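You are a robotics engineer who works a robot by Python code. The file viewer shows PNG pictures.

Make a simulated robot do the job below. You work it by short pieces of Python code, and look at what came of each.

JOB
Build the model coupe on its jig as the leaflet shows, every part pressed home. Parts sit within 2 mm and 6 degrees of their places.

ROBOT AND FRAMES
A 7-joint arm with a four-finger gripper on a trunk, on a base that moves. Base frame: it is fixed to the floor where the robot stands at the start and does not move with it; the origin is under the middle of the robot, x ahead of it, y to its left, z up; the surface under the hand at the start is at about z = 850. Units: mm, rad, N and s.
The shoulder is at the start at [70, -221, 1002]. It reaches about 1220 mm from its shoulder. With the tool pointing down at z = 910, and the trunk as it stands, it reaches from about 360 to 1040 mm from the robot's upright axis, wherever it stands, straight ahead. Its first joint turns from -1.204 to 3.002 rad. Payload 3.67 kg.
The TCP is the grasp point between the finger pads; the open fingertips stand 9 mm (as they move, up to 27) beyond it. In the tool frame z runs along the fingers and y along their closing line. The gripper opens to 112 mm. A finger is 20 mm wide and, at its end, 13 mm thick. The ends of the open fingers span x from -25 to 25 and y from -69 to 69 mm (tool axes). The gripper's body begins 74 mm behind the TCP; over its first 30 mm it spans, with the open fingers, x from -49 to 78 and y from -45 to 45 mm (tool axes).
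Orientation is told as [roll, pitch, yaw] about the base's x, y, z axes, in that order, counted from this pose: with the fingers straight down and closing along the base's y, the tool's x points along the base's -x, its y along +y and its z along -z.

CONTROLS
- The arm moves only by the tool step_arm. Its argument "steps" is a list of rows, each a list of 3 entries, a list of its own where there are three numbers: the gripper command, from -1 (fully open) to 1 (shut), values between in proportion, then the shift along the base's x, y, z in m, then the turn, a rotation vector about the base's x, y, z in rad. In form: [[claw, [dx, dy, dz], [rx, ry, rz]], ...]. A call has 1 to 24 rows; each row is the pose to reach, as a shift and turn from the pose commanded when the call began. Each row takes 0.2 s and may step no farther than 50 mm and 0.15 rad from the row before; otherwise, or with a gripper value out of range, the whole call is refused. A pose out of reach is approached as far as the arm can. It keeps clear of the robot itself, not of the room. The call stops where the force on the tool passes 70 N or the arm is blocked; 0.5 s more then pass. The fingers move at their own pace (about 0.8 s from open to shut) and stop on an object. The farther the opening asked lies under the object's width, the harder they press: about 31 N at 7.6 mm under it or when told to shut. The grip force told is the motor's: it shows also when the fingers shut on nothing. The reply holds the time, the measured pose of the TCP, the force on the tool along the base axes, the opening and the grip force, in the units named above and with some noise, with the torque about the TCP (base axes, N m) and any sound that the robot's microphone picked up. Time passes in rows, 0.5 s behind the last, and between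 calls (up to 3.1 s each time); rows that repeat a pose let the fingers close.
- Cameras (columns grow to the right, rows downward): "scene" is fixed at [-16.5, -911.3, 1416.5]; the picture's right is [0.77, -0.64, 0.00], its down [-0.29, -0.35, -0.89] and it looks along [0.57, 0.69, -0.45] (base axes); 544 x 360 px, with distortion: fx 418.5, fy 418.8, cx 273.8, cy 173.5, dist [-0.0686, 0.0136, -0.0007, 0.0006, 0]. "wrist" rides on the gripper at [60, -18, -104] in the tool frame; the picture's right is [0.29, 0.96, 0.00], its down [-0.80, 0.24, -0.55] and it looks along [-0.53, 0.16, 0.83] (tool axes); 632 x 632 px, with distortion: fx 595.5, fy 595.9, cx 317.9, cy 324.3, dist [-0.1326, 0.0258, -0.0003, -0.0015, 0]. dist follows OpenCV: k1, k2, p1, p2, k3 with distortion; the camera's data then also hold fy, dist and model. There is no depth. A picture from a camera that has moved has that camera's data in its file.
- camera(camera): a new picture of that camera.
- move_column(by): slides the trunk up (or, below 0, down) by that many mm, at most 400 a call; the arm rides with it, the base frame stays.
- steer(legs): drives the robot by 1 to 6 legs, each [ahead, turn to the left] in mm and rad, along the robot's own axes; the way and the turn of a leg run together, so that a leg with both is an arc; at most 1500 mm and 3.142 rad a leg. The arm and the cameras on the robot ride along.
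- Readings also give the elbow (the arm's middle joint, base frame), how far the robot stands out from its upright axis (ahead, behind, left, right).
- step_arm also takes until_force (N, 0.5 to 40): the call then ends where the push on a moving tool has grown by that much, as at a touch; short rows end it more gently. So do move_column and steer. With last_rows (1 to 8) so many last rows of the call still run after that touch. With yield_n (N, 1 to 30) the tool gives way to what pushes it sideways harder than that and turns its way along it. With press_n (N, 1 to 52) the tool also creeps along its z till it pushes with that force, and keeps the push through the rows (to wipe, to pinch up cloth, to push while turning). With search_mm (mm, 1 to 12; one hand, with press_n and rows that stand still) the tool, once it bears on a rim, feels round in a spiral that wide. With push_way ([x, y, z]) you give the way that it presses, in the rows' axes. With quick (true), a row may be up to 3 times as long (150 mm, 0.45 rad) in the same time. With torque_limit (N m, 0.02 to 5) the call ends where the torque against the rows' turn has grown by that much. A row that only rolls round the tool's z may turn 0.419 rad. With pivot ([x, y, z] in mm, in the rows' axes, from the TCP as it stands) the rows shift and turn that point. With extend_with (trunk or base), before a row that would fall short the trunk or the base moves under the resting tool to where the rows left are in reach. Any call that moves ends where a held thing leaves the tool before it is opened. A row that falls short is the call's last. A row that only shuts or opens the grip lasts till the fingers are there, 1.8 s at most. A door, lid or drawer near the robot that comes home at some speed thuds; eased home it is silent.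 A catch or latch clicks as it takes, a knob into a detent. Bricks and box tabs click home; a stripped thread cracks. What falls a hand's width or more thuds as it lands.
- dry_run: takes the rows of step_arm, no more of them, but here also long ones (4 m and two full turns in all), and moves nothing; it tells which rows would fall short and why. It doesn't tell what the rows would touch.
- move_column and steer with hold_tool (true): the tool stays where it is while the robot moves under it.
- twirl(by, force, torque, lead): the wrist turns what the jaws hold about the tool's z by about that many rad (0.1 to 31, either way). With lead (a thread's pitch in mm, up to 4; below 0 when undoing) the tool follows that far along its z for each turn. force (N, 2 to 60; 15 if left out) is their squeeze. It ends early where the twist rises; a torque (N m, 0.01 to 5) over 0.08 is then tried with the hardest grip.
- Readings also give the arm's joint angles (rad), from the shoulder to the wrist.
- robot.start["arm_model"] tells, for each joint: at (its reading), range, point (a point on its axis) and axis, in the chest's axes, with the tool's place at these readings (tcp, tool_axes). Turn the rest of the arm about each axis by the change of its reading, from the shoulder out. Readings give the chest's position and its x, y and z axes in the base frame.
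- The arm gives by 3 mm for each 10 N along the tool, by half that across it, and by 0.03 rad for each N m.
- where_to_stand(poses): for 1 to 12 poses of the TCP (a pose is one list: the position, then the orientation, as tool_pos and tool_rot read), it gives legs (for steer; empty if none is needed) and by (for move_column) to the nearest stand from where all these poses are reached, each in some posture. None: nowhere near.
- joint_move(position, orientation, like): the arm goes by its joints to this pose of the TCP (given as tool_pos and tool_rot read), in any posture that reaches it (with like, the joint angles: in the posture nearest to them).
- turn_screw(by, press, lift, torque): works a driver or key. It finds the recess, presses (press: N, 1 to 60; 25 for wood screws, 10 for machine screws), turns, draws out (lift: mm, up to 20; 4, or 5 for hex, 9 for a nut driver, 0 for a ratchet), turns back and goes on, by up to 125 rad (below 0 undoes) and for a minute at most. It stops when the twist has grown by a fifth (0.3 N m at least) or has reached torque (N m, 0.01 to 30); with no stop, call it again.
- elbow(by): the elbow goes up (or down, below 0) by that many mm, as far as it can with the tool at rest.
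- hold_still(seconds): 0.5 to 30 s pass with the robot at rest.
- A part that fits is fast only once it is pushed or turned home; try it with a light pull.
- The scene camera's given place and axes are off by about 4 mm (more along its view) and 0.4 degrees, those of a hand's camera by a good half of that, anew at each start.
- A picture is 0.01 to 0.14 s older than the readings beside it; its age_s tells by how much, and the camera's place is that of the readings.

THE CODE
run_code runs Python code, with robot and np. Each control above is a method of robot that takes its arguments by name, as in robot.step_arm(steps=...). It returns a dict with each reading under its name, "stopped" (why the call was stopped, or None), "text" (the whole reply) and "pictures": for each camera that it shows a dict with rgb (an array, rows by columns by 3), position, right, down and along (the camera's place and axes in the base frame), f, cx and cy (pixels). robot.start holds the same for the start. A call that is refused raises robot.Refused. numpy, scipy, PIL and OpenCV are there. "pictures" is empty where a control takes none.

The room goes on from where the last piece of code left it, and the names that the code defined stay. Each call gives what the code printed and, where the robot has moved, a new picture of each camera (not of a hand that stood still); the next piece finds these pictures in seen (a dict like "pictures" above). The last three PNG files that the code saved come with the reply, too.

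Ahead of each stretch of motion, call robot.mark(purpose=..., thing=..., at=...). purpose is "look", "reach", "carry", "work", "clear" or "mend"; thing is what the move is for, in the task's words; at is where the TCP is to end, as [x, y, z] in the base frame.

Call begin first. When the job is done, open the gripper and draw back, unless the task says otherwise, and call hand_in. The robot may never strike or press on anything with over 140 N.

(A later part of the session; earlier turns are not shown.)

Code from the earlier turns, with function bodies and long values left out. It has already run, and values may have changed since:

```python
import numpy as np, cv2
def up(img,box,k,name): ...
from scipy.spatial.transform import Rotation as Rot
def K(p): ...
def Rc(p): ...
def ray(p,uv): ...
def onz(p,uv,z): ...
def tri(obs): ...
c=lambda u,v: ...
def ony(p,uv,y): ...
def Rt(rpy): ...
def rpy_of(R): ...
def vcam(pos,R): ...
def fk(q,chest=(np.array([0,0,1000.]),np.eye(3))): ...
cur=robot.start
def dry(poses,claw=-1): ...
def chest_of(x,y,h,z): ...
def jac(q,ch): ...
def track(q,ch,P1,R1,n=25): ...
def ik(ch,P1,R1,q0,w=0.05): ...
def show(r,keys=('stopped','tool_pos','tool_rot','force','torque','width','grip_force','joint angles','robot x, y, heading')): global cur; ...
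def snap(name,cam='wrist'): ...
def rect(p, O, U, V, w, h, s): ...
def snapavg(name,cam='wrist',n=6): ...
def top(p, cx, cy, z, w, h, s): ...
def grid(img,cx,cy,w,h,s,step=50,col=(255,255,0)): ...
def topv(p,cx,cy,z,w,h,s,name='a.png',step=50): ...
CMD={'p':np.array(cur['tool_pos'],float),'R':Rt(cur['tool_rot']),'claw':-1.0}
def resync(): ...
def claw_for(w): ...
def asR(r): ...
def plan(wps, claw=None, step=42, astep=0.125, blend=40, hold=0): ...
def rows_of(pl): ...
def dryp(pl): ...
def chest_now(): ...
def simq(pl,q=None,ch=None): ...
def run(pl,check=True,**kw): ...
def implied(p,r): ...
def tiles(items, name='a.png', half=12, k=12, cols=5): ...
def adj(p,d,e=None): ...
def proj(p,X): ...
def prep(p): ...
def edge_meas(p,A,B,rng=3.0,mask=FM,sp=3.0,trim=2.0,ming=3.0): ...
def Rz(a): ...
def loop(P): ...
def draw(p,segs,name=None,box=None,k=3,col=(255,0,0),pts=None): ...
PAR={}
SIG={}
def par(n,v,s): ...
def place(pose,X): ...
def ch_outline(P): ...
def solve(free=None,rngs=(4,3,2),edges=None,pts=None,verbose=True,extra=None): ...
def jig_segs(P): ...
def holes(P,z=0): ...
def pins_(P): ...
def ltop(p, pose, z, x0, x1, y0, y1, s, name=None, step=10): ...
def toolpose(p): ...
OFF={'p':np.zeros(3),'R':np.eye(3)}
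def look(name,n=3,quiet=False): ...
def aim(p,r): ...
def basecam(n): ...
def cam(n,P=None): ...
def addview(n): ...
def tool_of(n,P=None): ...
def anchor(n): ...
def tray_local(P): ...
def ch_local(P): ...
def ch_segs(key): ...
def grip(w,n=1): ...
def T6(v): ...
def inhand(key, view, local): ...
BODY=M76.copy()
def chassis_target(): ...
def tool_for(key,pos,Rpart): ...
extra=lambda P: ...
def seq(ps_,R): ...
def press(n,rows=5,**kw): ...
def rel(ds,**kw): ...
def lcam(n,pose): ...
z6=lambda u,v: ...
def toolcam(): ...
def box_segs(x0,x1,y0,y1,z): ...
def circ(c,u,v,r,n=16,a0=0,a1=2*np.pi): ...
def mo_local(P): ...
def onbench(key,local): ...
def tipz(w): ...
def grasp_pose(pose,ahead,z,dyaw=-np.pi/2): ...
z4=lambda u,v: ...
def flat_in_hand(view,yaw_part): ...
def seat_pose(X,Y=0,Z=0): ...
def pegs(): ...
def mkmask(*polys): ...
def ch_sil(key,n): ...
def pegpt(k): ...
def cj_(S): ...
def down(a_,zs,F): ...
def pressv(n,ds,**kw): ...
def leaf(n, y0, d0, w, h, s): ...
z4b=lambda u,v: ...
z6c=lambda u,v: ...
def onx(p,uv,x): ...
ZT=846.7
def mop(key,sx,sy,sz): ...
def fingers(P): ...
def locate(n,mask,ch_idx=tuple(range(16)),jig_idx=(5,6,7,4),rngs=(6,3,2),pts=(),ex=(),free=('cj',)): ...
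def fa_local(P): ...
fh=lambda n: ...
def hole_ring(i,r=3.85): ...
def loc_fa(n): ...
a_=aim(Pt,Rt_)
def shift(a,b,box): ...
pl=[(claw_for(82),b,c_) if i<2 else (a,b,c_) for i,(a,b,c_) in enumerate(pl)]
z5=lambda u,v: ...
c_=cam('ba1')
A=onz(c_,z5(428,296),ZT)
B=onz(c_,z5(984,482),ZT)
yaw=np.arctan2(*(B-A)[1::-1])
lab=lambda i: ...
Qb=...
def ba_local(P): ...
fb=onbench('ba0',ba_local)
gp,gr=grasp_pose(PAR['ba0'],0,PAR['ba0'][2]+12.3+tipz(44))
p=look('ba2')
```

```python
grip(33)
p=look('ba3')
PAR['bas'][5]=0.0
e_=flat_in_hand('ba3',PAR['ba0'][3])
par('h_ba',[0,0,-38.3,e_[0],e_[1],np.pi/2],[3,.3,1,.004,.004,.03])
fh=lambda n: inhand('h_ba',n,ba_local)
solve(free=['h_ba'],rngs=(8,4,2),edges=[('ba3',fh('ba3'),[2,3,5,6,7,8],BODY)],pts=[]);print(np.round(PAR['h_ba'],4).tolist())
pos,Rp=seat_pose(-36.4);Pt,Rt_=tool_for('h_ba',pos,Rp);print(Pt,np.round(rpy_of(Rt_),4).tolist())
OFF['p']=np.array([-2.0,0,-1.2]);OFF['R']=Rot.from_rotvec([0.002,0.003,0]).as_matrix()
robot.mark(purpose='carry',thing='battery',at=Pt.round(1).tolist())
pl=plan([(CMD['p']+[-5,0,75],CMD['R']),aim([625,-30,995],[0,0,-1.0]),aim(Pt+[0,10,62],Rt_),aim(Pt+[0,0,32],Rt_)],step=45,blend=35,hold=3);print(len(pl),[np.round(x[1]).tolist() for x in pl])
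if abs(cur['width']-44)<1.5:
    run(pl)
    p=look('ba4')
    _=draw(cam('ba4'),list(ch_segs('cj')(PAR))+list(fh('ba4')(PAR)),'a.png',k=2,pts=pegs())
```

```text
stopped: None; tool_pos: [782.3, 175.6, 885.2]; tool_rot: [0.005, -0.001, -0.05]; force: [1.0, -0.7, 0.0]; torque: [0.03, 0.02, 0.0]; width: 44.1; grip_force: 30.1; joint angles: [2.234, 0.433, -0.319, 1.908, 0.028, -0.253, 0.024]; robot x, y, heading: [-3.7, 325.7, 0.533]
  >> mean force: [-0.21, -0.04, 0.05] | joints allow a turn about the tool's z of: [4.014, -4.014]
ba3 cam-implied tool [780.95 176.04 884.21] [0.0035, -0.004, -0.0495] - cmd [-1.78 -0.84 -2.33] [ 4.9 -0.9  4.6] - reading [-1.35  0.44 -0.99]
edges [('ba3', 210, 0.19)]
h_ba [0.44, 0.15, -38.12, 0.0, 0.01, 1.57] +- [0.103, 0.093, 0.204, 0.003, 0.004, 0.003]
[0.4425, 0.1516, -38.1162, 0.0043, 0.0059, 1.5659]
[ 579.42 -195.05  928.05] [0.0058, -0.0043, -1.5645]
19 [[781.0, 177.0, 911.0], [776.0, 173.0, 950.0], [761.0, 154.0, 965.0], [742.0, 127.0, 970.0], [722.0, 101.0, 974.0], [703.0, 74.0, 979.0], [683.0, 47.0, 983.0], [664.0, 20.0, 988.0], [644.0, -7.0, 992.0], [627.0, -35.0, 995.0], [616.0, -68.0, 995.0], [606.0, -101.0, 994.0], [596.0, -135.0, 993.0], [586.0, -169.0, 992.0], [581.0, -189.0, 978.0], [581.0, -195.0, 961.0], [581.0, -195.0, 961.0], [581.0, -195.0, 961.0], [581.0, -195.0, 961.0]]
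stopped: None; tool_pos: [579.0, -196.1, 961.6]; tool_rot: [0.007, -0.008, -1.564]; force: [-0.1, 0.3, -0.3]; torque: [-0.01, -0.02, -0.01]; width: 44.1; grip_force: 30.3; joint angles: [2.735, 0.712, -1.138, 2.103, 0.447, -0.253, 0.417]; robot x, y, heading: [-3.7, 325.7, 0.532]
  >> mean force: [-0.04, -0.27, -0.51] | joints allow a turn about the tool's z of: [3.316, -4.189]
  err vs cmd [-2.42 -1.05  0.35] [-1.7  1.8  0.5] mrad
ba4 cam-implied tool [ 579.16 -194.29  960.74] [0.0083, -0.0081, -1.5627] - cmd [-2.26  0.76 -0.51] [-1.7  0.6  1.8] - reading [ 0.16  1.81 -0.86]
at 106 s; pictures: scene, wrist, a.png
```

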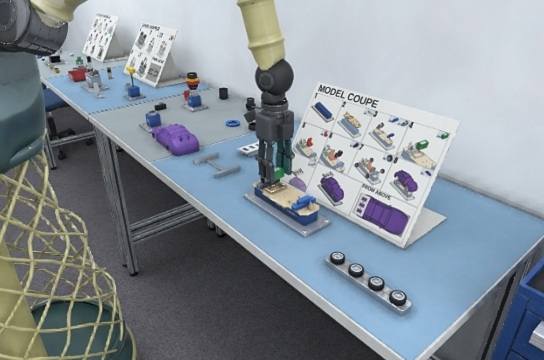

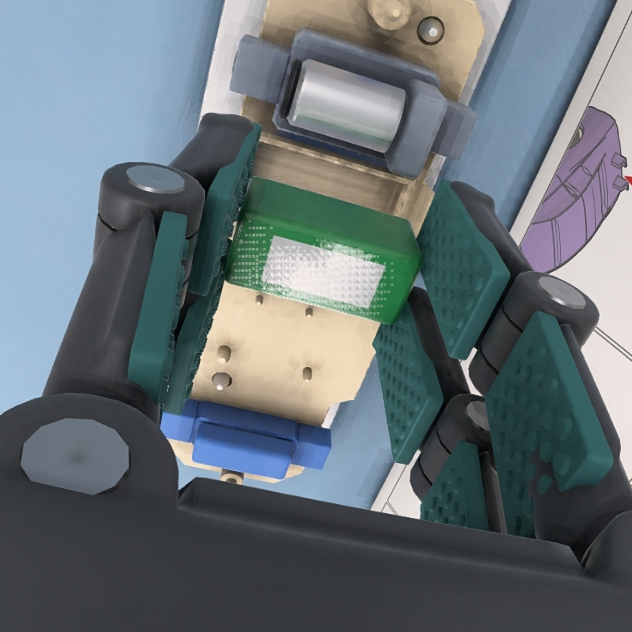

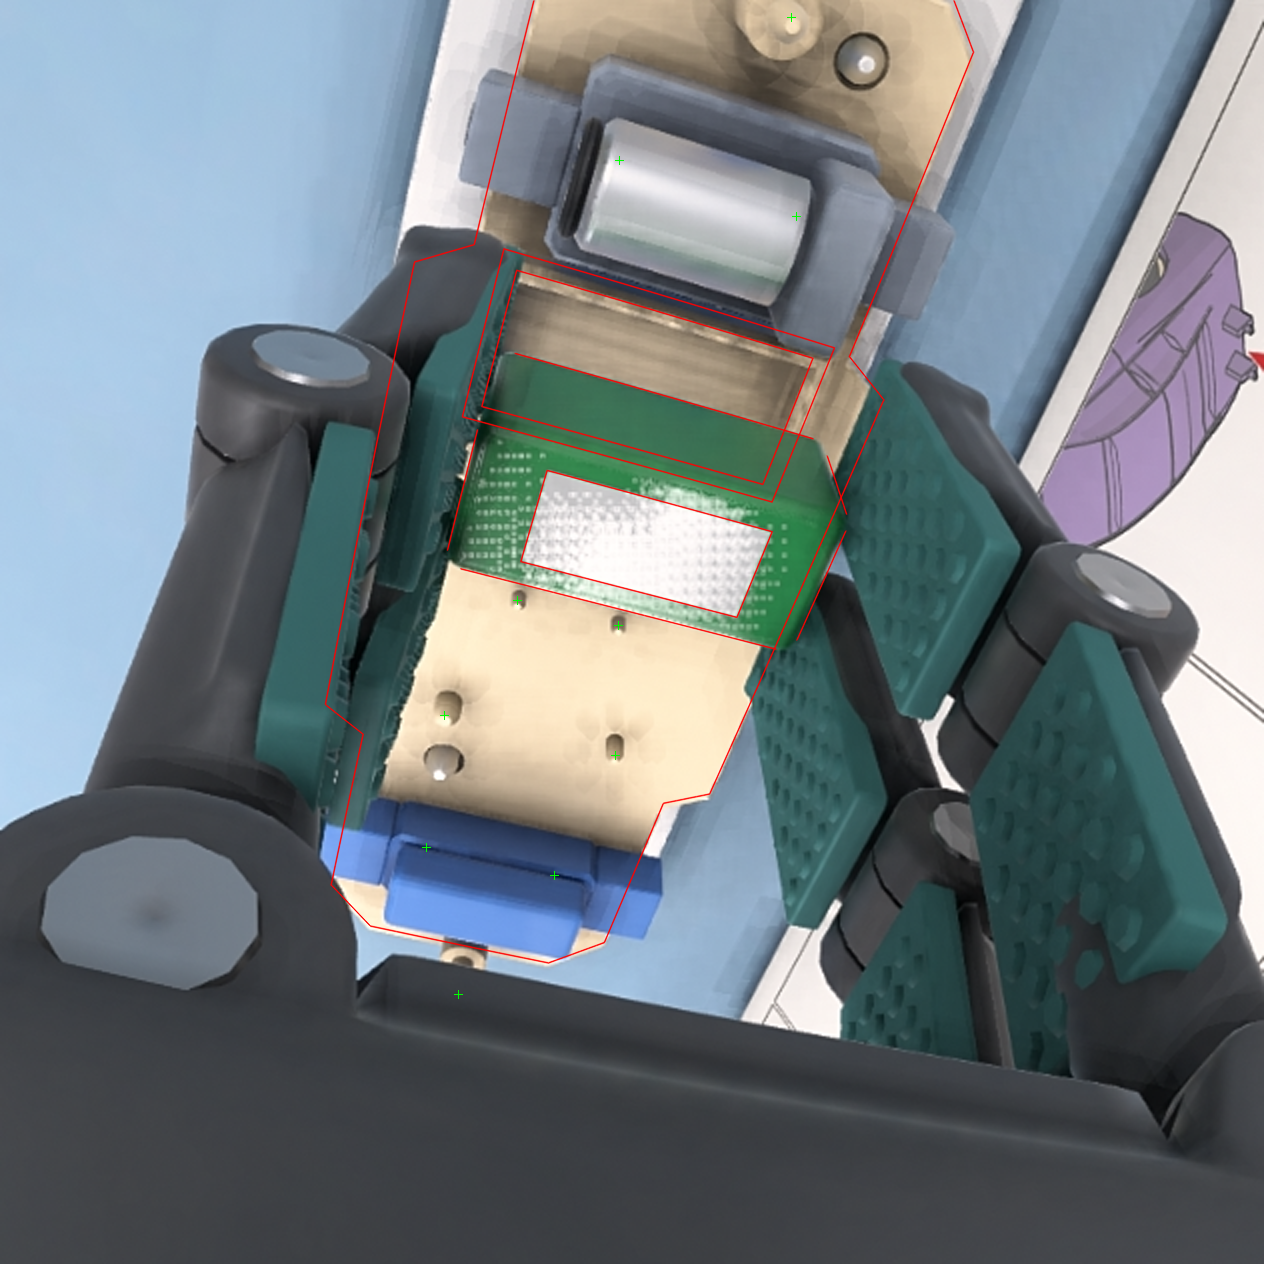

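```python
q=lcam('mo9',PAR['cj2']);print('front wall foot',[onz(q,z4b(*uv),0)[:2] for uv in [(182,742),(755,862)]])
q=lcam('ch3',PAR['ch0']);z3=lambda u,v:np.array([190+(u+.5)/3-.5,(v+.5)/3-.5]);print([onz(q,z3(*uv),0)[:2] for uv in [(208,385),(833,568),(950,300)]],[onz(q,z3(*uv),5)[:2] for uv in [(285,75),(950,295),(205,390)]])
par('fa1j',[*seat_pose(67.7)[0],PAR['cj'][3]+np.pi/2],[2,2,5,.02])
def on_ch(X,local): return lambda P: place(P['cj'],place([X,0,0,np.pi/2],np.array(local(P))))
MBA=mkmask([(90,160),(190,105),(268,115),(262,170),(420,210),(445,172),(500,185),(632,290),(632,632),(385,470),(365,340),(378,330),(225,295),(190,415),(0,420)])
def loc_ba(n): locate(n,MBA,ch_idx=(0,1,3,4,7,8,13,14,15),jig_idx=(5,7),ex=[(n,hole_ring(0),None,MBA,0),(n,on_ch(67.7,fa_local),[3,4,5,6],MBA),(n,on_ch(-66.4,mo_local),[0,1,4,5],MBA)])
loc_ba('ba4')
pos,Rp=seat_pose(-36.3);Pt,Rt_=tool_for('h_ba',pos,Rp);print('target',Pt,np.round(rpy_of(Rt_),4).tolist())
a_=aim(Pt,Rt_)
run(seq([a_[0]+[0,0,z] for z in (27,20,14,10,9.5,9.5)],a_[1]),check=False)
p=look('ba5');loc_ba('ba5')
pos,Rp=seat_pose(-36.3);Pt,Rt_=tool_for('h_ba',pos,Rp);print('target',Pt,np.round(rpy_of(Rt_),4).tolist())
_=draw(cam('ba5'),list(ch_segs('cj')(PAR))+list(hole_ring(0)(PAR))+list(on_ch(67.7,fa_local)(PAR))+list(on_ch(-66.4,mo_local)(PAR))[:13],'a.png',box=(140,0,540,500),k=3,pts=pegs())
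```

```text
front wall foot [array([-25.91, -22.25]), array([-26.42,  22.02])]
[array([-25.73, -22.41]), array([-25.88,  22.7 ]), array([-45.48,  22.73])] [array([-46.47, -22.42]), array([-46.36,  20.78]), array([-26.79, -22.43])]
Traceback (most recent call last):
  File "code76", line 8, in <module>
    loc_ba('ba4')
    ~~~~~~^^^^^^^
  File "code76", line 7, in loc_ba
    def loc_ba(n): locate(n,MBA,ch_idx=(0,1,3,4,7,8,13,14,15),jig_idx=(5,7),ex=[(n,hole_ring(0),None,MBA,0),(n,on_ch(67.7,fa_local),[3,4,5,6],MBA),(n,on_ch(-66.4,mo_local),[0,1,4,5],MBA)])
                   ~~~~~~^^^^^^^^^^^^^^^^^^^^^^^^^^^^^^^^^^^^^^^^^^^^^^^^^^^^^^^^^^^^^^^^^^^^^^^^^^^^^^^^^^^^^^^^^^^^^^^^^^^^^^^^^^^^^^^^^^^^^^^^^^^^^^^^^^^^^^^^^^^^^^^^^^^^^^^^^^^^^^^^^^^
  File "code62", line 6, in locate
    solve(free=['e_'+n]+list(free),rngs=rngs,edges=[e for e in E if len(e[2])],pts=list(pts));anchor(n)
                                                                    ~~~^^^^^^
TypeError: object of type 'NoneType' has no len()
at 106 s; pictures: none, as the robot has not moved
```

```python
def loc_ba(n): locate(n,MBA,ch_idx=(0,1,3,4,7,8,13,14,15),jig_idx=(5,7),ex=[(n,hole_ring(0),range(12),MBA,0),(n,on_ch(67.7,fa_local),[3,4,5,6],MBA),(n,on_ch(-66.4,mo_local),[0,1,4,5],MBA)])
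loc_ba('ba4')
pos,Rp=seat_pose(-36.2);Pt,Rt_=tool_for('h_ba',pos,Rp);print('target',Pt,np.round(rpy_of(Rt_),4).tolist())
a_=aim(Pt,Rt_);print(a_[0]-CMD['p'])
assert np.abs((a_[0]-CMD['p'])[:2]).max()<3
run(seq([a_[0]+[0,0,z] for z in (27,20,14,10,9.5,9.5)],a_[1]),check=False)
p=look('ba5');loc_ba('ba5')
pos,Rp=seat_pose(-36.2);Pt,Rt_=tool_for('h_ba',pos,Rp);print('target',Pt,np.round(rpy_of(Rt_),4).tolist())
_=draw(cam('ba5'),list(ch_segs('cj')(PAR))+list(hole_ring(0)(PAR))+list(on_ch(67.7,fa_local)(PAR))+list(on_ch(-66.4,mo_local)(PAR))[:13],'a.png',box=(140,0,540,500),k=3,pts=pegs())
```

```text
edges [('ba4', 125, 0.75), ('ba4', 103, 0.35), ('ba4', 12, 0.55), ('ba4', 55, 0.57), ('ba4', 58, 0.32)]
cj [580.5258, -232.9019, 890.0597, -1.5693] +- [0.084, 0.289, 0.093, 0.001]
anchor ba4 [ 579.44 -195.24  960.87] [0.0085, -0.0086, -1.5627] off [-1.98 -0.19 -0.38]
  vs reading [ 0.44  0.86 -0.73] vs cam [ 0.28 -0.95  0.13]
target [ 580.09 -196.1   928.17] [0.0058, -0.0043, -1.5645]
[  0.66  -0.86 -32.7 ]
stopped: None; tool_pos: [581.1, -197.2, 937.8]; tool_rot: [0.007, -0.008, -1.564]; force: [0.0, -0.5, -1.4]; torque: [-0.01, 0.0, 0.03]; width: 44.1; grip_force: 31.0; joint angles: [2.719, 0.761, -1.115, 2.086, 0.447, -0.218, 0.414]; robot x, y, heading: [-3.7, 325.7, 0.533]
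  >> joints allow a turn about the tool's z of: [3.316, -4.363]
  err vs cmd [-0.98 -1.29 -0.25] [-5.9 -0.9  2.3] mrad
ba5 cam-implied tool [ 580.15 -196.22  935.64] [0.0079, -0.0065, -1.5623] - cmd [-1.93 -0.31 -2.41] [-4.4 -1.8  4. ] - reading [-0.95  0.98 -2.16]
edges [('ba5', 79, 0.23), ('ba5', 80, 0.21), ('ba5', 12, 0.68), ('ba5', 45, 0.64), ('ba5', 38, 1.01)]
cj [580.4513, -232.8499, 890.1164, -1.5702] +- [0.084, 0.289, 0.088, 0.001]
anchor ba5 [ 580.52 -196.56  936.25] [0.0083, -0.007, -1.5622] off [-1.55 -0.65 -1.79]
  vs reading [-0.58  0.64 -1.55] vs cam [ 0.38 -0.34  0.61]
target [ 580.05 -196.04  928.23] [0.0058, -0.0043, -1.5654]
at 107 s; pictures: scene, wrist, a.png
```

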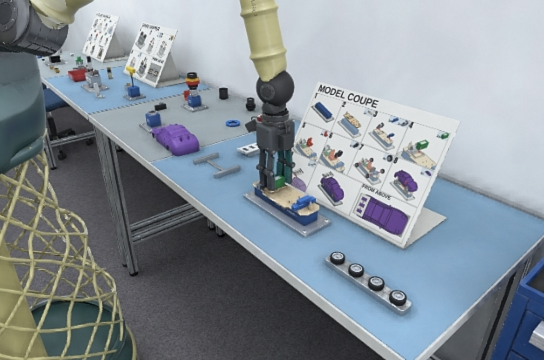

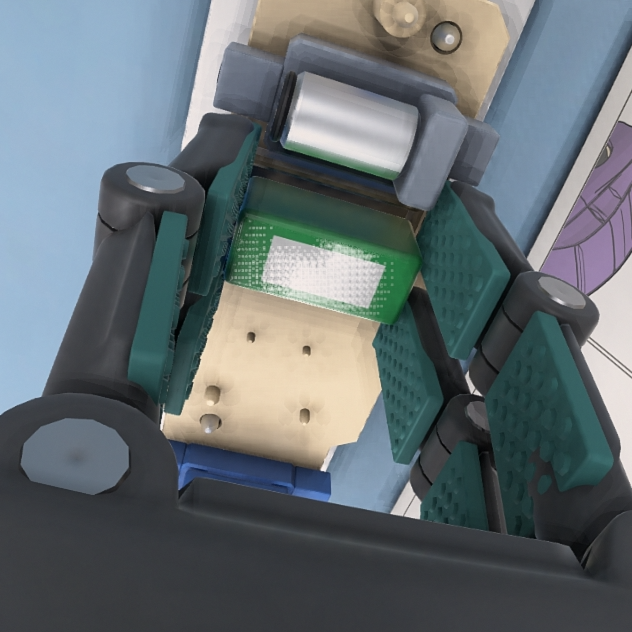

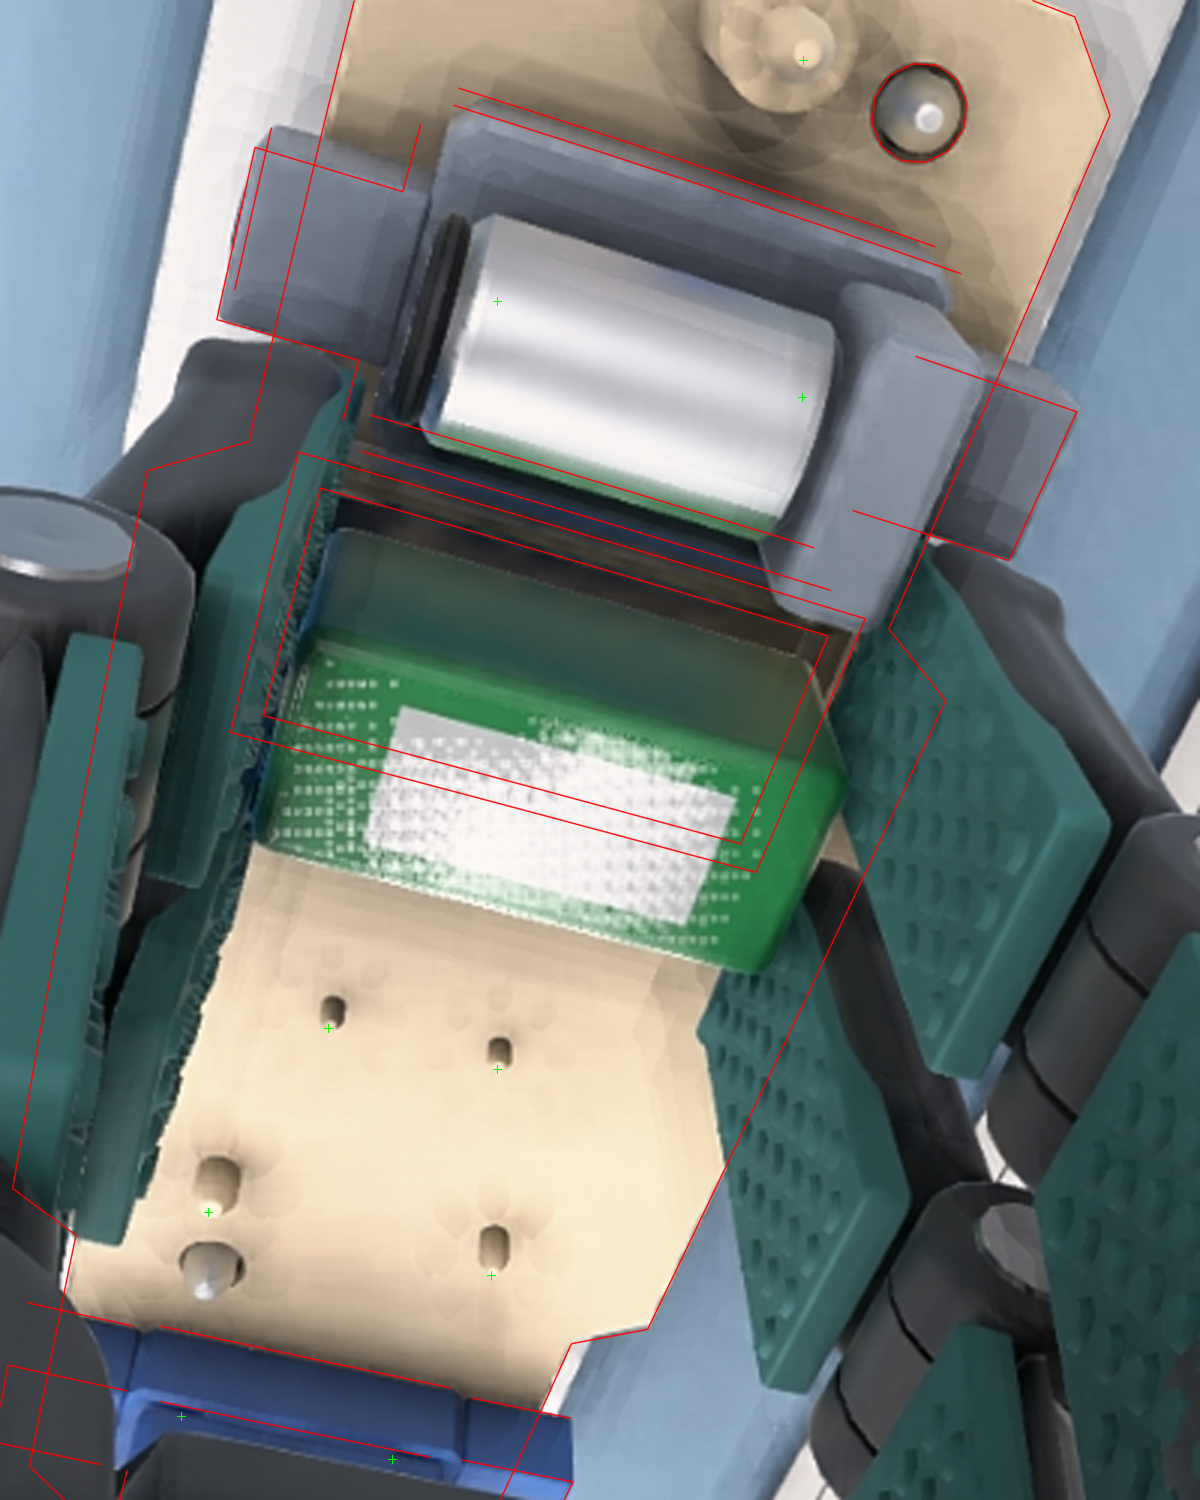

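```python
robot.mark(purpose='work',thing='battery',at=Pt.round(1).tolist())
a_=aim(Pt+[0,0.2,0],Rt_);print(a_[0]-CMD['p'])
r=down(a_,(7.8,7,5.5,4,2.5,1,-1,-3),6)
p=look('ba6');loc_ba('ba6')
pos,Rp=seat_pose(-36.2);Pt,Rt_=tool_for('h_ba',pos,Rp);print('target',Pt,np.round(rpy_of(Rt_),4).tolist())
```

```text
[-0.47  0.72 -8.03]
stopped: stopped in row 8: the force on the tool changed by as much as was asked; the commanded pose now lies on the row's line, as far along as the tool got; tool_pos: [579.9, -194.8, 932.0]; tool_rot: [0.002, 0.0, -1.571]; force: [0.2, -0.4, 0.2]; torque: [0.01, -0.03, -0.01]; width: 44.1; grip_force: 30.1; joint angles: [2.707, 0.768, -1.11, 2.079, 0.452, -0.225, 0.421]; robot x, y, heading: [-3.7, 325.7, 0.533]
  >> joints allow a turn about the tool's z of: [3.316, -4.363] | stopped in row 8: the force on the tool changed by as much as was asked; the commanded pose now lies on the row's line, as far along as the tool got
ba6 cam-implied tool [ 580.58 -194.37  931.83] [0.0016, -0.0033, -1.5722] - cmd [-1.02  0.82 -1.97] [-3.8  2.1 -2.8] - reading [ 0.68  0.43 -0.17]
edges [('ba6', 79, 0.23), ('ba6', 77, 0.29), ('ba6', 12, 0.68), ('ba6', 44, 0.75), ('ba6', 31, 0.78)]
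cj [580.2821, -232.2755, 890.1395, -1.571] +- [0.086, 0.289, 0.088, 0.001]
anchor ba6 [ 580.06 -195.52  931.43] [0.0029, -0.0019, -1.5705] off [-1.55 -0.33 -2.37]
  vs reading [ 0.16 -0.72 -0.57] vs cam [-0.53 -1.15 -0.4 ]
target [ 579.91 -195.47  928.25] [0.0058, -0.0043, -1.5662]
at 109 s; pictures: scene, wrist
```

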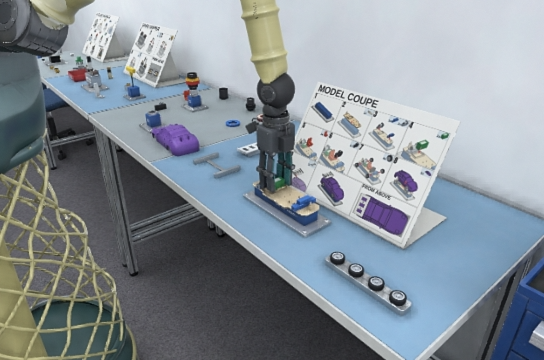

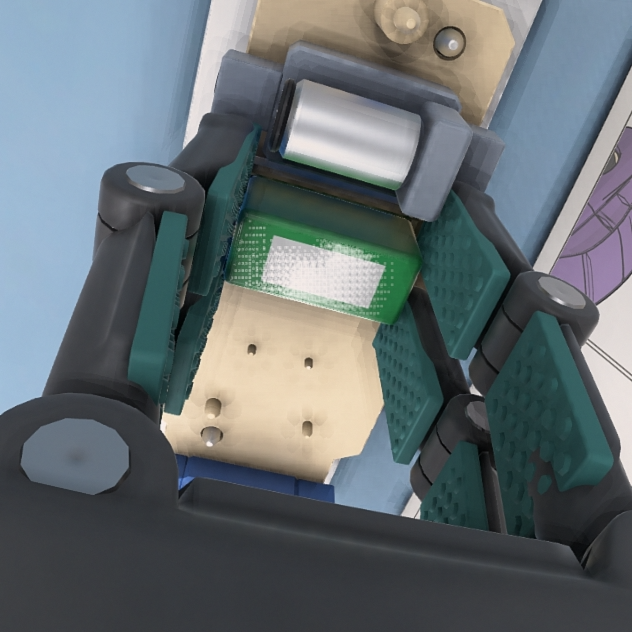

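```python
r=pressv(16,[[0,0,0]]*7)
p=look('ba7');loc_ba('ba7')
pos,Rp=seat_pose(-36.2);Pt,Rt_=tool_for('h_ba',pos,Rp);print('target',Pt,np.round(rpy_of(Rt_),4).tolist())
_=draw(cam('ba7'),list(fh('ba7')(PAR)),'a.png',box=(180,110,480,350),k=4)
```

```text
stopped: None; tool_pos: [580.0, -196.3, 932.1]; tool_rot: [0.005, 0.006, -1.571]; force: [1.5, -1.5, 14.7]; torque: [0.32, 0.04, 0.01]; width: 44.1; grip_force: 31.1; joint angles: [2.71, 0.775, -1.112, 2.073, 0.45, -0.232, 0.417]; robot x, y, heading: [-3.7, 325.7, 0.533]
  >> mean force: [0.62, -1.38, 13.48] | joints allow a turn about the tool's z of: [3.316, -4.363]
ba7 cam-implied tool [ 579.45 -195.95  930.39] [0.0022, 0.0058, -1.5688] - cmd [-2.16 -0.76 -4.08] [5.2 1.6 0.6] - reading [-0.55  0.35 -1.71]
edges [('ba7', 81, 0.22), ('ba7', 80, 0.3), ('ba7', 12, 0.63), ('ba7', 44, 0.49), ('ba7', 30, 0.99)]
cj [580.3231, -232.6554, 890.1377, -1.5701] +- [0.084, 0.289, 0.089, 0.001]
anchor ba7 [ 579.93 -196.19  930.72] [0.0046, 0.0065, -1.5697] off [-1.68 -1.   -3.75]
  vs reading [-0.07  0.11 -1.38] vs cam [ 0.48 -0.24  0.32]
target [ 579.92 -195.85  928.25] [0.0058, -0.0043, -1.5652]
at 111 s; pictures: scene, wrist, a.png
```

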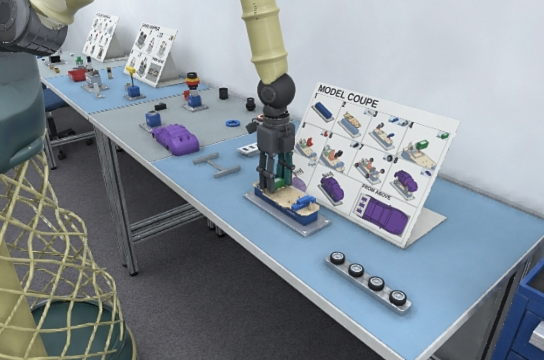

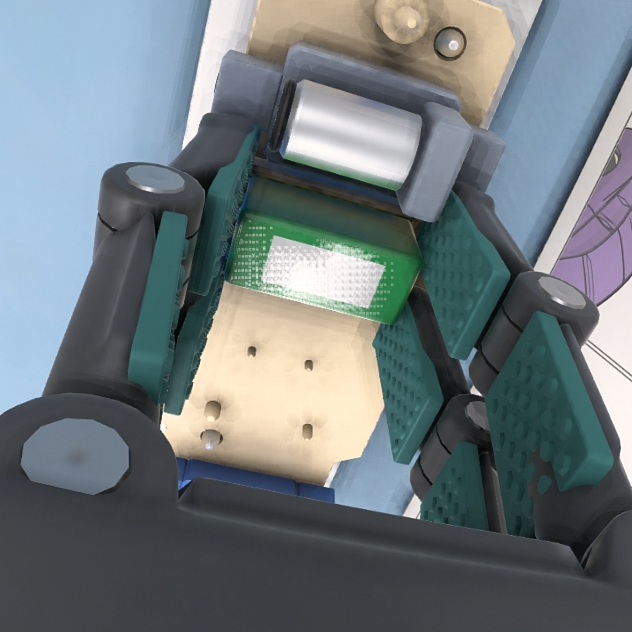

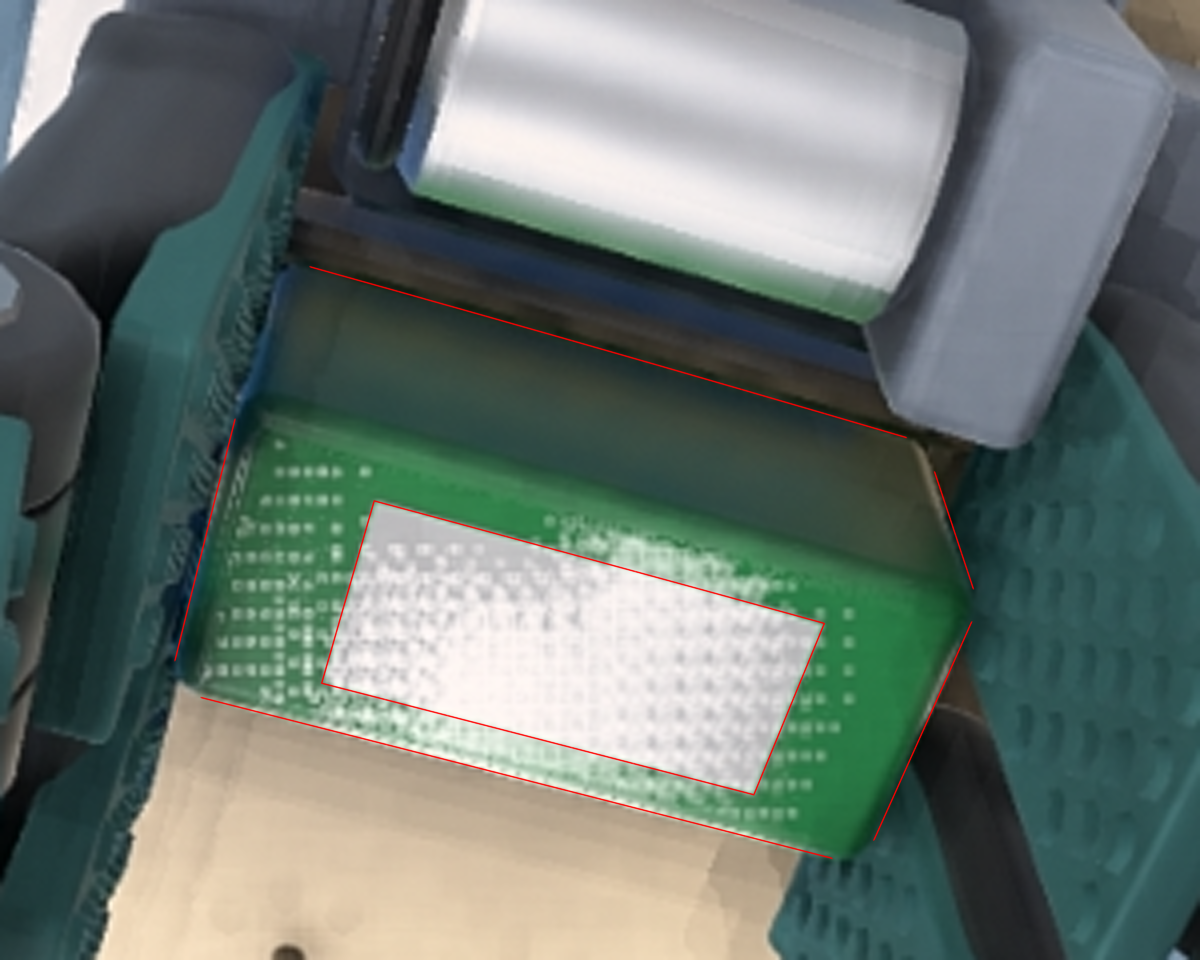

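```python
robot.mark(purpose='mend',thing='battery',at=[580,-211,932])
r=rel([[0,0,z] for z in (4,7)])
c_=claw_for(52)
r=robot.step_arm(steps=[[c_,[0,0,0],[0,0,0]],[c_,[0,0,0.001],[0,0,0]],[c_,[0,-0.007,0.001],[0,0,0]],[c_,[0,-0.014,0.0005],[0,0,0]],[c_,[0,-0.014,0.0005],[0,0,0]]]);CMD['claw']=c_;show(r);resync()
p=look('ba8')
up(p['rgb'],(140,20,520,330),4,'a.png')
```

```text
stopped: None; tool_pos: [579.6, -196.8, 933.9]; tool_rot: [0.002, -0.002, -1.569]; force: [-0.6, 0.8, -0.6]; torque: [0.04, 0.05, 0.02]; width: 44.1; grip_force: 30.7; joint angles: [2.709, 0.766, -1.11, 2.08, 0.452, -0.225, 0.419]; robot x, y, heading: [-3.7, 325.7, 0.533]
  >> joints allow a turn about the tool's z of: [3.316, -4.363]
stopped: None; tool_pos: [580.8, -210.8, 934.1]; tool_rot: [0.002, 0.0, -1.569]; force: [0.4, 0.1, 0.3]; torque: [0.01, 0.01, -0.02]; width: 52.0; grip_force: 0.1; joint angles: [2.714, 0.777, -1.131, 2.058, 0.445, -0.244, 0.41]; robot x, y, heading: [-3.7, 325.7, 0.533]
  >> joints allow a turn about the tool's z of: [3.316, -4.189]
ba8 cam-implied tool [ 580.17 -210.45  931.63] [0.0019, -0.0016, -1.5696] - cmd [-0.63  0.35 -2.47] [-1.6  0.1 -0.6] - reading [-0.63  0.35 -2.47]
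at 113 s; pictures: scene, wrist, a.png
```

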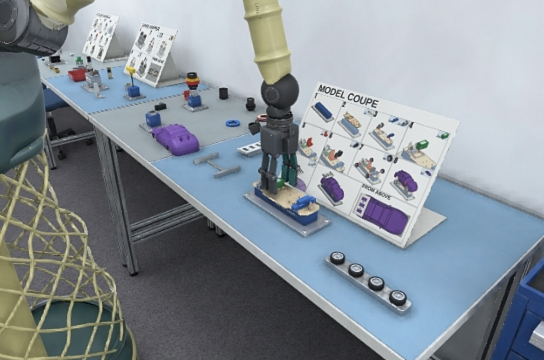

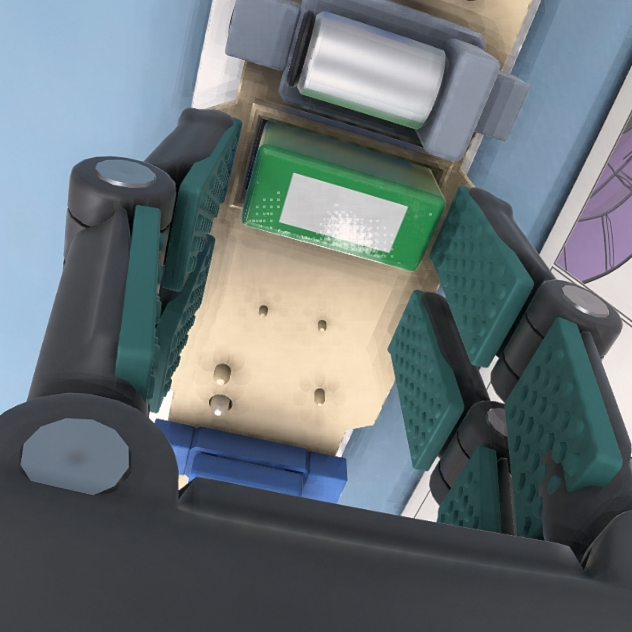

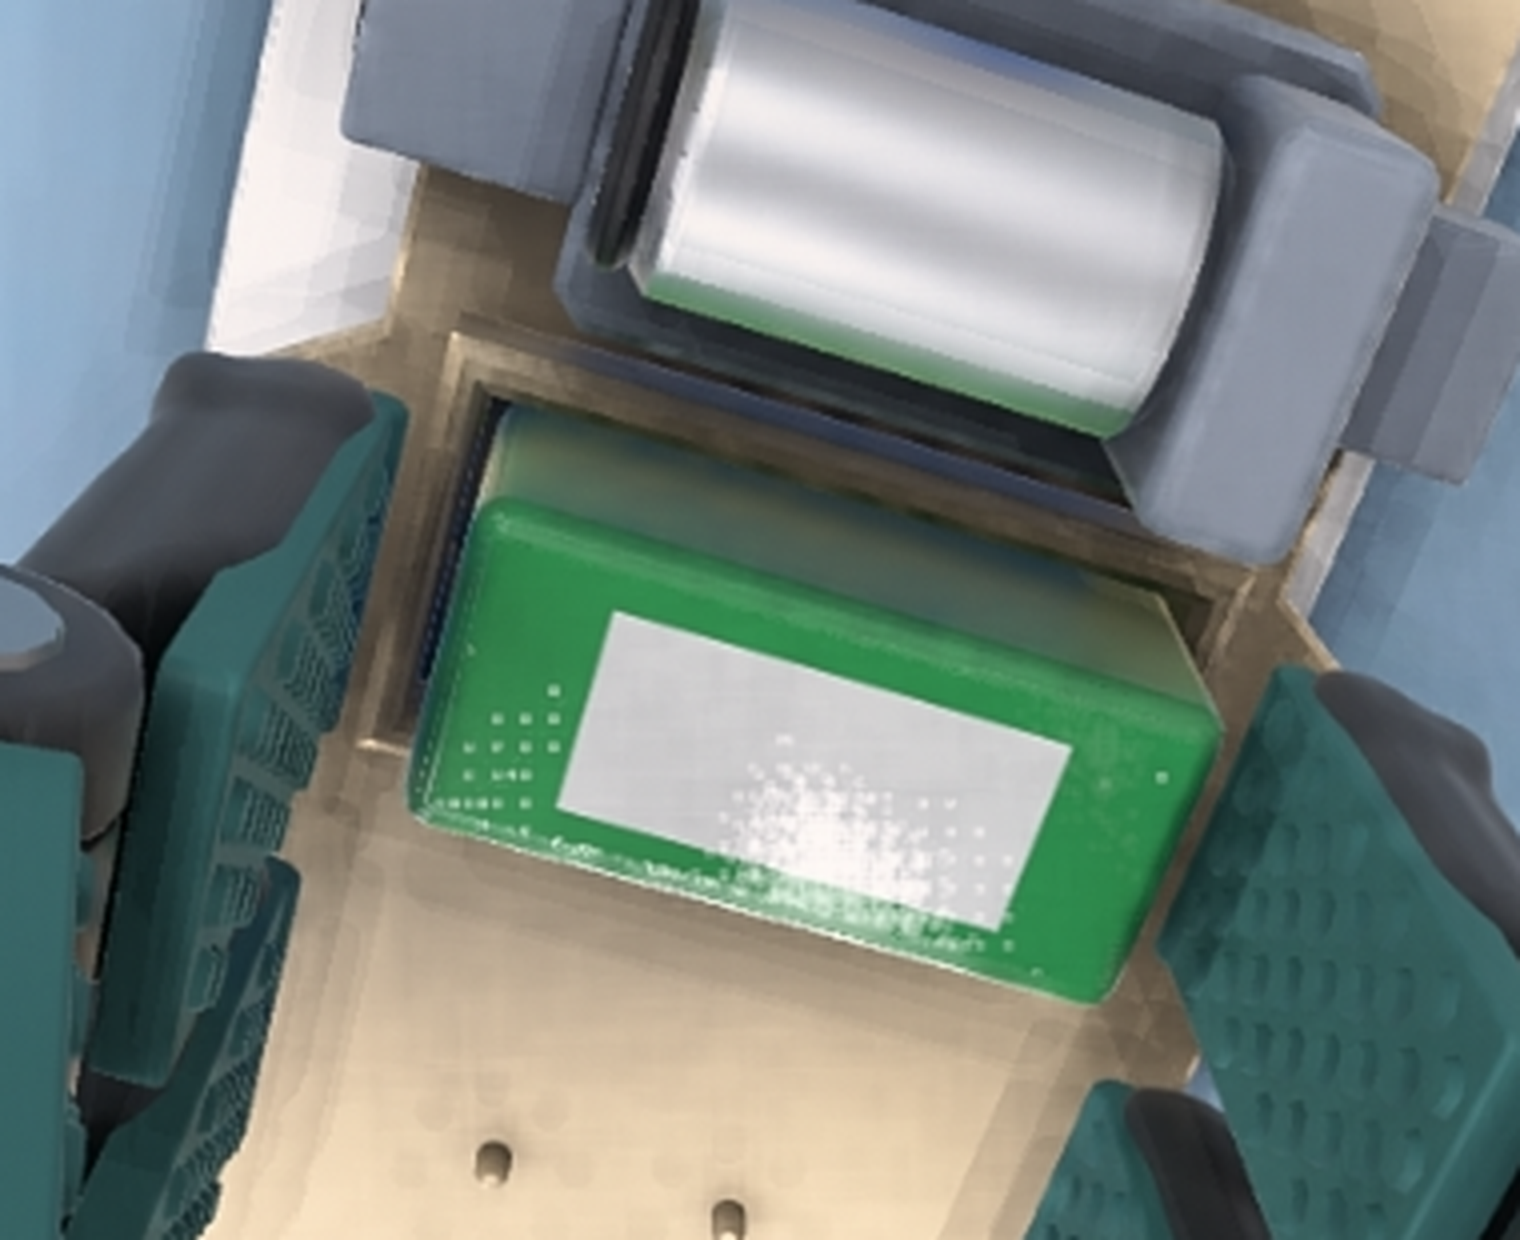

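```python
MB2=mkmask([(60,150),(175,102),(248,112),(240,200),(222,235),(160,420),(0,420)],[(462,180),(632,180),(632,632),(410,480),(380,345),(410,285),(425,250)])
MB3=MB2.copy();cv2.fillPoly(MB3,[np.array([(255,112),(445,160),(455,210),(420,280),(235,230)],np.int32)],1)
par('baj',[-36.2,0,0,np.pi/2,0,0],[1,1,5,.03,.02,.02])
def on_ch6(key,local):
    def f(P):
        v=P[key];R=Rot.from_euler('xyz',[v[4],v[5],v[3]]).as_matrix();return place(P['cj'],v[:3]+np.array(local(P))@R.T)
    return f
def loc_b2(n):
    locate(n,MB3,ch_idx=(1,2,3,4,12,13),jig_idx=(5,7),ex=[(n,on_ch(67.7,fa_local),[3,5,6],MB3),(n,on_ch(-66.4,mo_local),[0,1,4,5],MB3)])
    solve(free=['baj'],rngs=(6,3,2),edges=[(n,on_ch6('baj',ba_local),[2,5,6,7,8],BODY)],pts=[])
loc_b2('ba8')
grip(33)
robot.mark(purpose='work',thing='battery',at=[580,-211,930])
r=pressv(16,[[0,0,0]]*8)
p=look('ba9');loc_b2('ba9')
_=draw(cam('ba9'),list(on_ch6('baj',ba_local)(PAR))+list(ch_segs('cj')(PAR)),'a.png',box=(140,20,520,420),k=3,pts=pegs())
```

```text
edges [('ba8', 85, 0.29), ('ba8', 84, 0.21), ('ba8', 48, 0.44), ('ba8', 64, 0.43)]
cj [580.4675, -232.993, 890.1125, -1.5689] +- [0.074, 0.288, 0.089, 0.001]
anchor ba8 [ 579.99 -210.08  932.54] [0.0026, -0.0009, -1.5695] off [-0.81  0.72 -1.56]
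  vs reading [-0.81  0.72 -1.56] vs cam [-0.18  0.36  0.9 ]
edges [('ba8', 165, 0.11)]
baj [-36.33, 0.45, 0.76, 1.56, 0.0, 0.0] +- [0.282, 0.301, 0.341, 0.005, 0.009, 0.012]
stopped: None; tool_pos: [581.0, -211.3, 933.7]; tool_rot: [0.002, 0.0, -1.569]; force: [0.3, 0.3, -0.6]; torque: [0.0, -0.03, -0.04]; width: 44.2; grip_force: 29.9; joint angles: [2.714, 0.778, -1.131, 2.056, 0.445, -0.246, 0.41]; robot x, y, heading: [-3.7, 325.7, 0.533]
  >> mean force: [0.27, -0.01, 0.29] | joints allow a turn about the tool's z of: [3.316, -4.189]
stopped: None; tool_pos: [579.3, -210.2, 932.3]; tool_rot: [0.002, 0.003, -1.57]; force: [-1.2, -0.4, 16.3]; torque: [0.22, 0.07, -0.01]; width: 44.2; grip_force: 30.5; joint angles: [2.714, 0.782, -1.131, 2.051, 0.445, -0.251, 0.408]; robot x, y, heading: [-3.7, 325.7, 0.533]
  >> mean force: [-0.13, -0.65, 14.56] | joints allow a turn about the tool's z of: [3.316, -4.189]
ba9 cam-implied tool [ 580.87 -210.06  930.51] [0.0026, 0.0039, -1.5693] - cmd [ 0.07  0.74 -3.35] [ 3.9 -0.6 -0.3] - reading [ 1.57  0.14 -1.79]
edges [('ba9', 83, 0.32), ('ba9', 85, 0.26), ('ba9', 48, 0.46), ('ba9', 64, 0.29)]
cj [580.3931, -232.6455, 890.1022, -1.5694] +- [0.075, 0.288, 0.089, 0.001]
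anchor ba9 [ 579.95 -210.28  931.6 ] [0.004, 0.003, -1.5695] off [-0.85  0.52 -2.27]
  vs reading [ 0.65 -0.08 -0.7 ] vs cam [-0.91 -0.22  1.09]
edges [('ba9', 167, 0.13)]
baj [-36.42, -0.06, 0.48, 1.57, 0.0, 0.0] +- [0.276, 0.3, 0.334, 0.005, 0.009, 0.012]
at 116 s; pictures: scene, wrist, a.png
```

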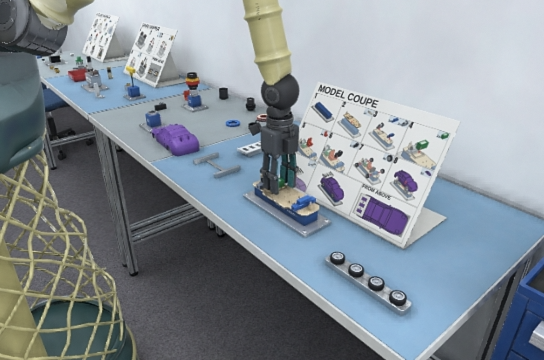

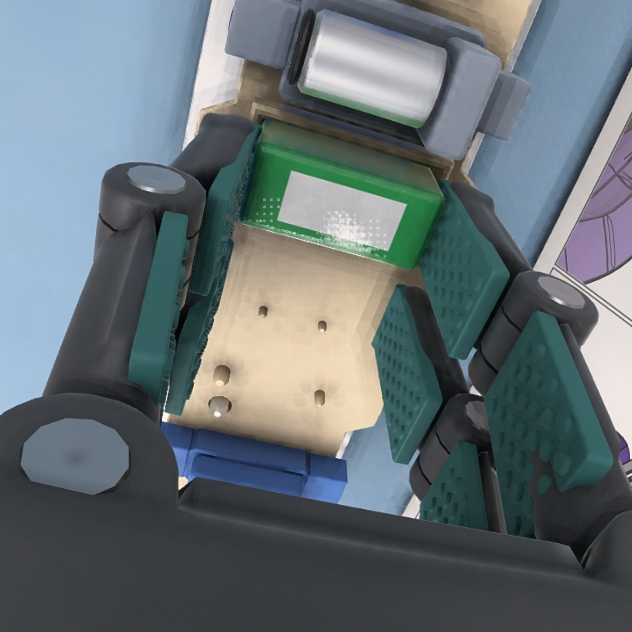

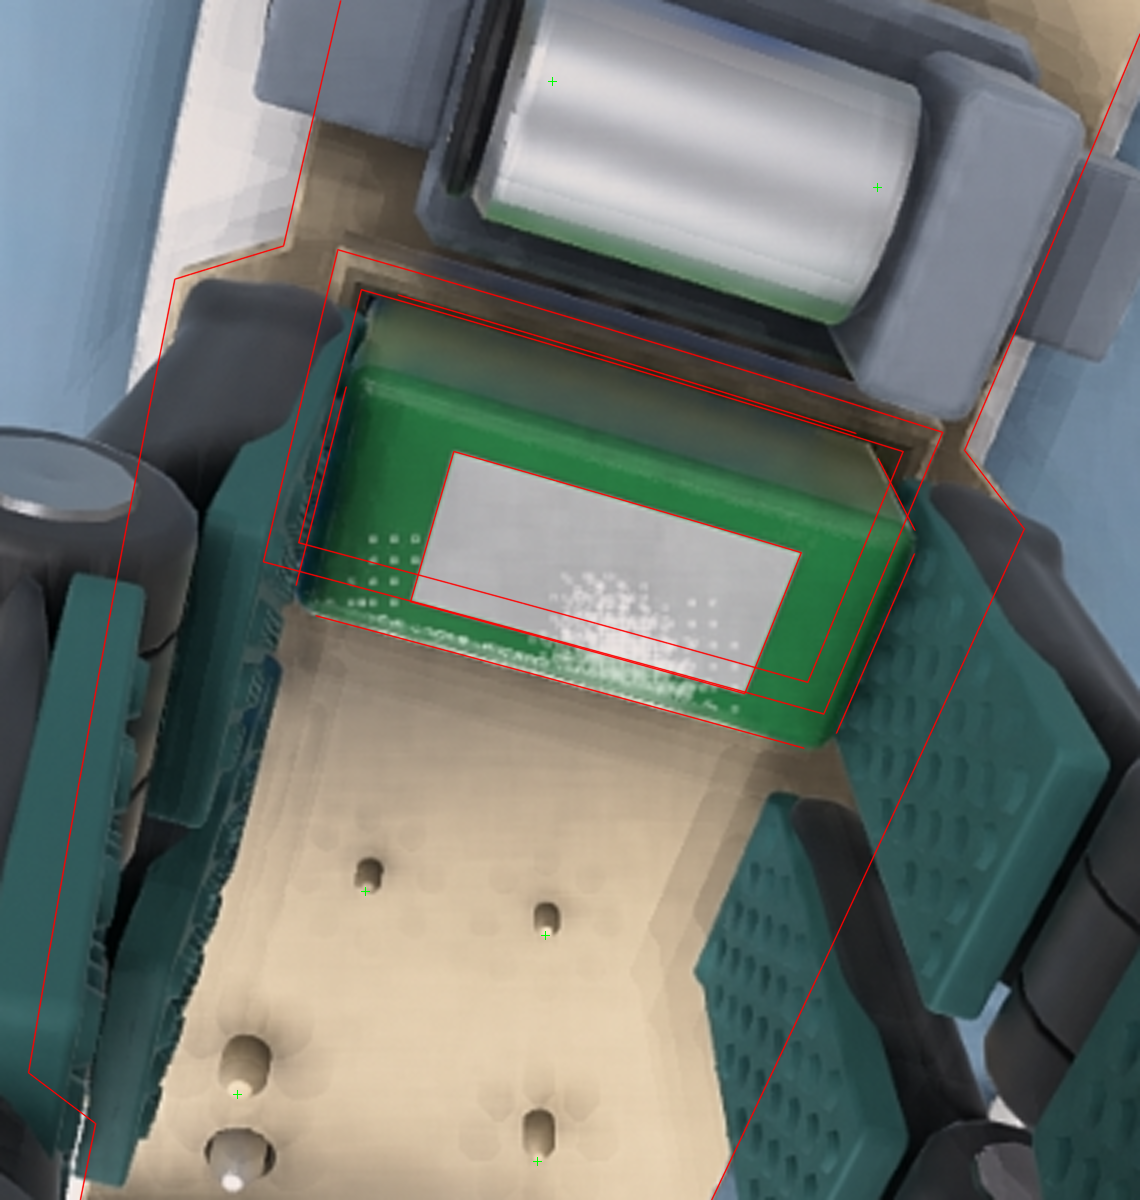

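```python
_tipz=tipz
def tipz(w): return _tipz(w)+4.2
r=pressv(24,[[0,0,0]]*6)
p=look('ba10');loc_b2('ba10')
r=rel([[0,0,z] for z in (4,8,11,13.5,13.5,13.5)])
p=look('ba11');loc_b2('ba11')
```

```text
stopped: None; tool_pos: [579.4, -210.2, 932.3]; tool_rot: [0.003, 0.005, -1.57]; force: [-0.9, -0.3, 24.8]; torque: [0.27, 0.08, 0.04]; width: 44.2; grip_force: 30.1; joint angles: [2.714, 0.784, -1.131, 2.049, 0.445, -0.253, 0.408]; robot x, y, heading: [-3.7, 325.7, 0.533]
  >> mean force: [-0.98, -0.42, 22.46] | joints allow a turn about the tool's z of: [3.316, -4.363]
ba10 cam-implied tool [ 580.96 -210.08  930.42] [0.0031, 0.0055, -1.5685] - cmd [ 0.16  0.72 -4.14] [ 5.5 -1.1  0.5] - reading [ 1.56  0.12 -1.88]
edges [('ba10', 82, 0.42), ('ba10', 89, 0.27), ('ba10', 46, 0.43), ('ba10', 64, 0.3)]
cj [580.3328, -232.6168, 890.0997, -1.5697] +- [0.075, 0.288, 0.089, 0.001]
anchor ba10 [ 580.02 -210.3   931.5 ] [0.0046, 0.0051, -1.5688] off [-0.78  0.5  -3.07]
  vs reading [ 0.62 -0.1  -0.8 ] vs cam [-0.94 -0.22  1.08]
edges [('ba10', 167, 0.11)]
baj [-36.47, 0.07, 0.41, 1.57, 0.0, 0.0] +- [0.277, 0.301, 0.335, 0.005, 0.009, 0.012]
stopped: None; tool_pos: [580.8, -209.6, 936.6]; tool_rot: [0.0, -0.001, -1.571]; force: [0.4, -0.9, -0.4]; torque: [0.02, 0.01, 0.0]; width: 44.2; grip_force: 30.1; joint angles: [2.716, 0.77, -1.136, 2.058, 0.447, -0.251, 0.41]; robot x, y, heading: [-3.7, 325.7, 0.533]
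  >> mean force: [-0.05, 0.33, -0.03] | joints allow a turn about the tool's z of: [3.316, -4.189]
ba11 cam-implied tool [ 580.52 -210.97  936.69] [0.0017, -0.0027, -1.5701] - cmd [ -0.28  -0.17 -11.37] [-2.7  0.3 -1.1] - reading [-0.28 -1.37  0.09]
edges [('ba11', 81, 0.52), ('ba11', 88, 0.37), ('ba11', 52, 0.5), ('ba11', 61, 0.28)]
cj [580.4684, -232.514, 890.0991, -1.5694] +- [0.076, 0.289, 0.091, 0.001]
anchor ba11 [ 580.32 -210.3   936.16] [0.0018, -0.002, -1.5707] off [ -0.48   0.5  -11.9 ]
  vs reading [-0.48 -0.7  -0.44] vs cam [-0.2   0.68 -0.53]
edges [('ba11', 126, 0.35)]
baj [-40.17, 1.03, 4.02, 1.58, 0.08, -0.03] +- [0.251, 0.304, 0.336, 0.006, 0.008, 0.013]
at 119 s; pictures: scene, wrist
```

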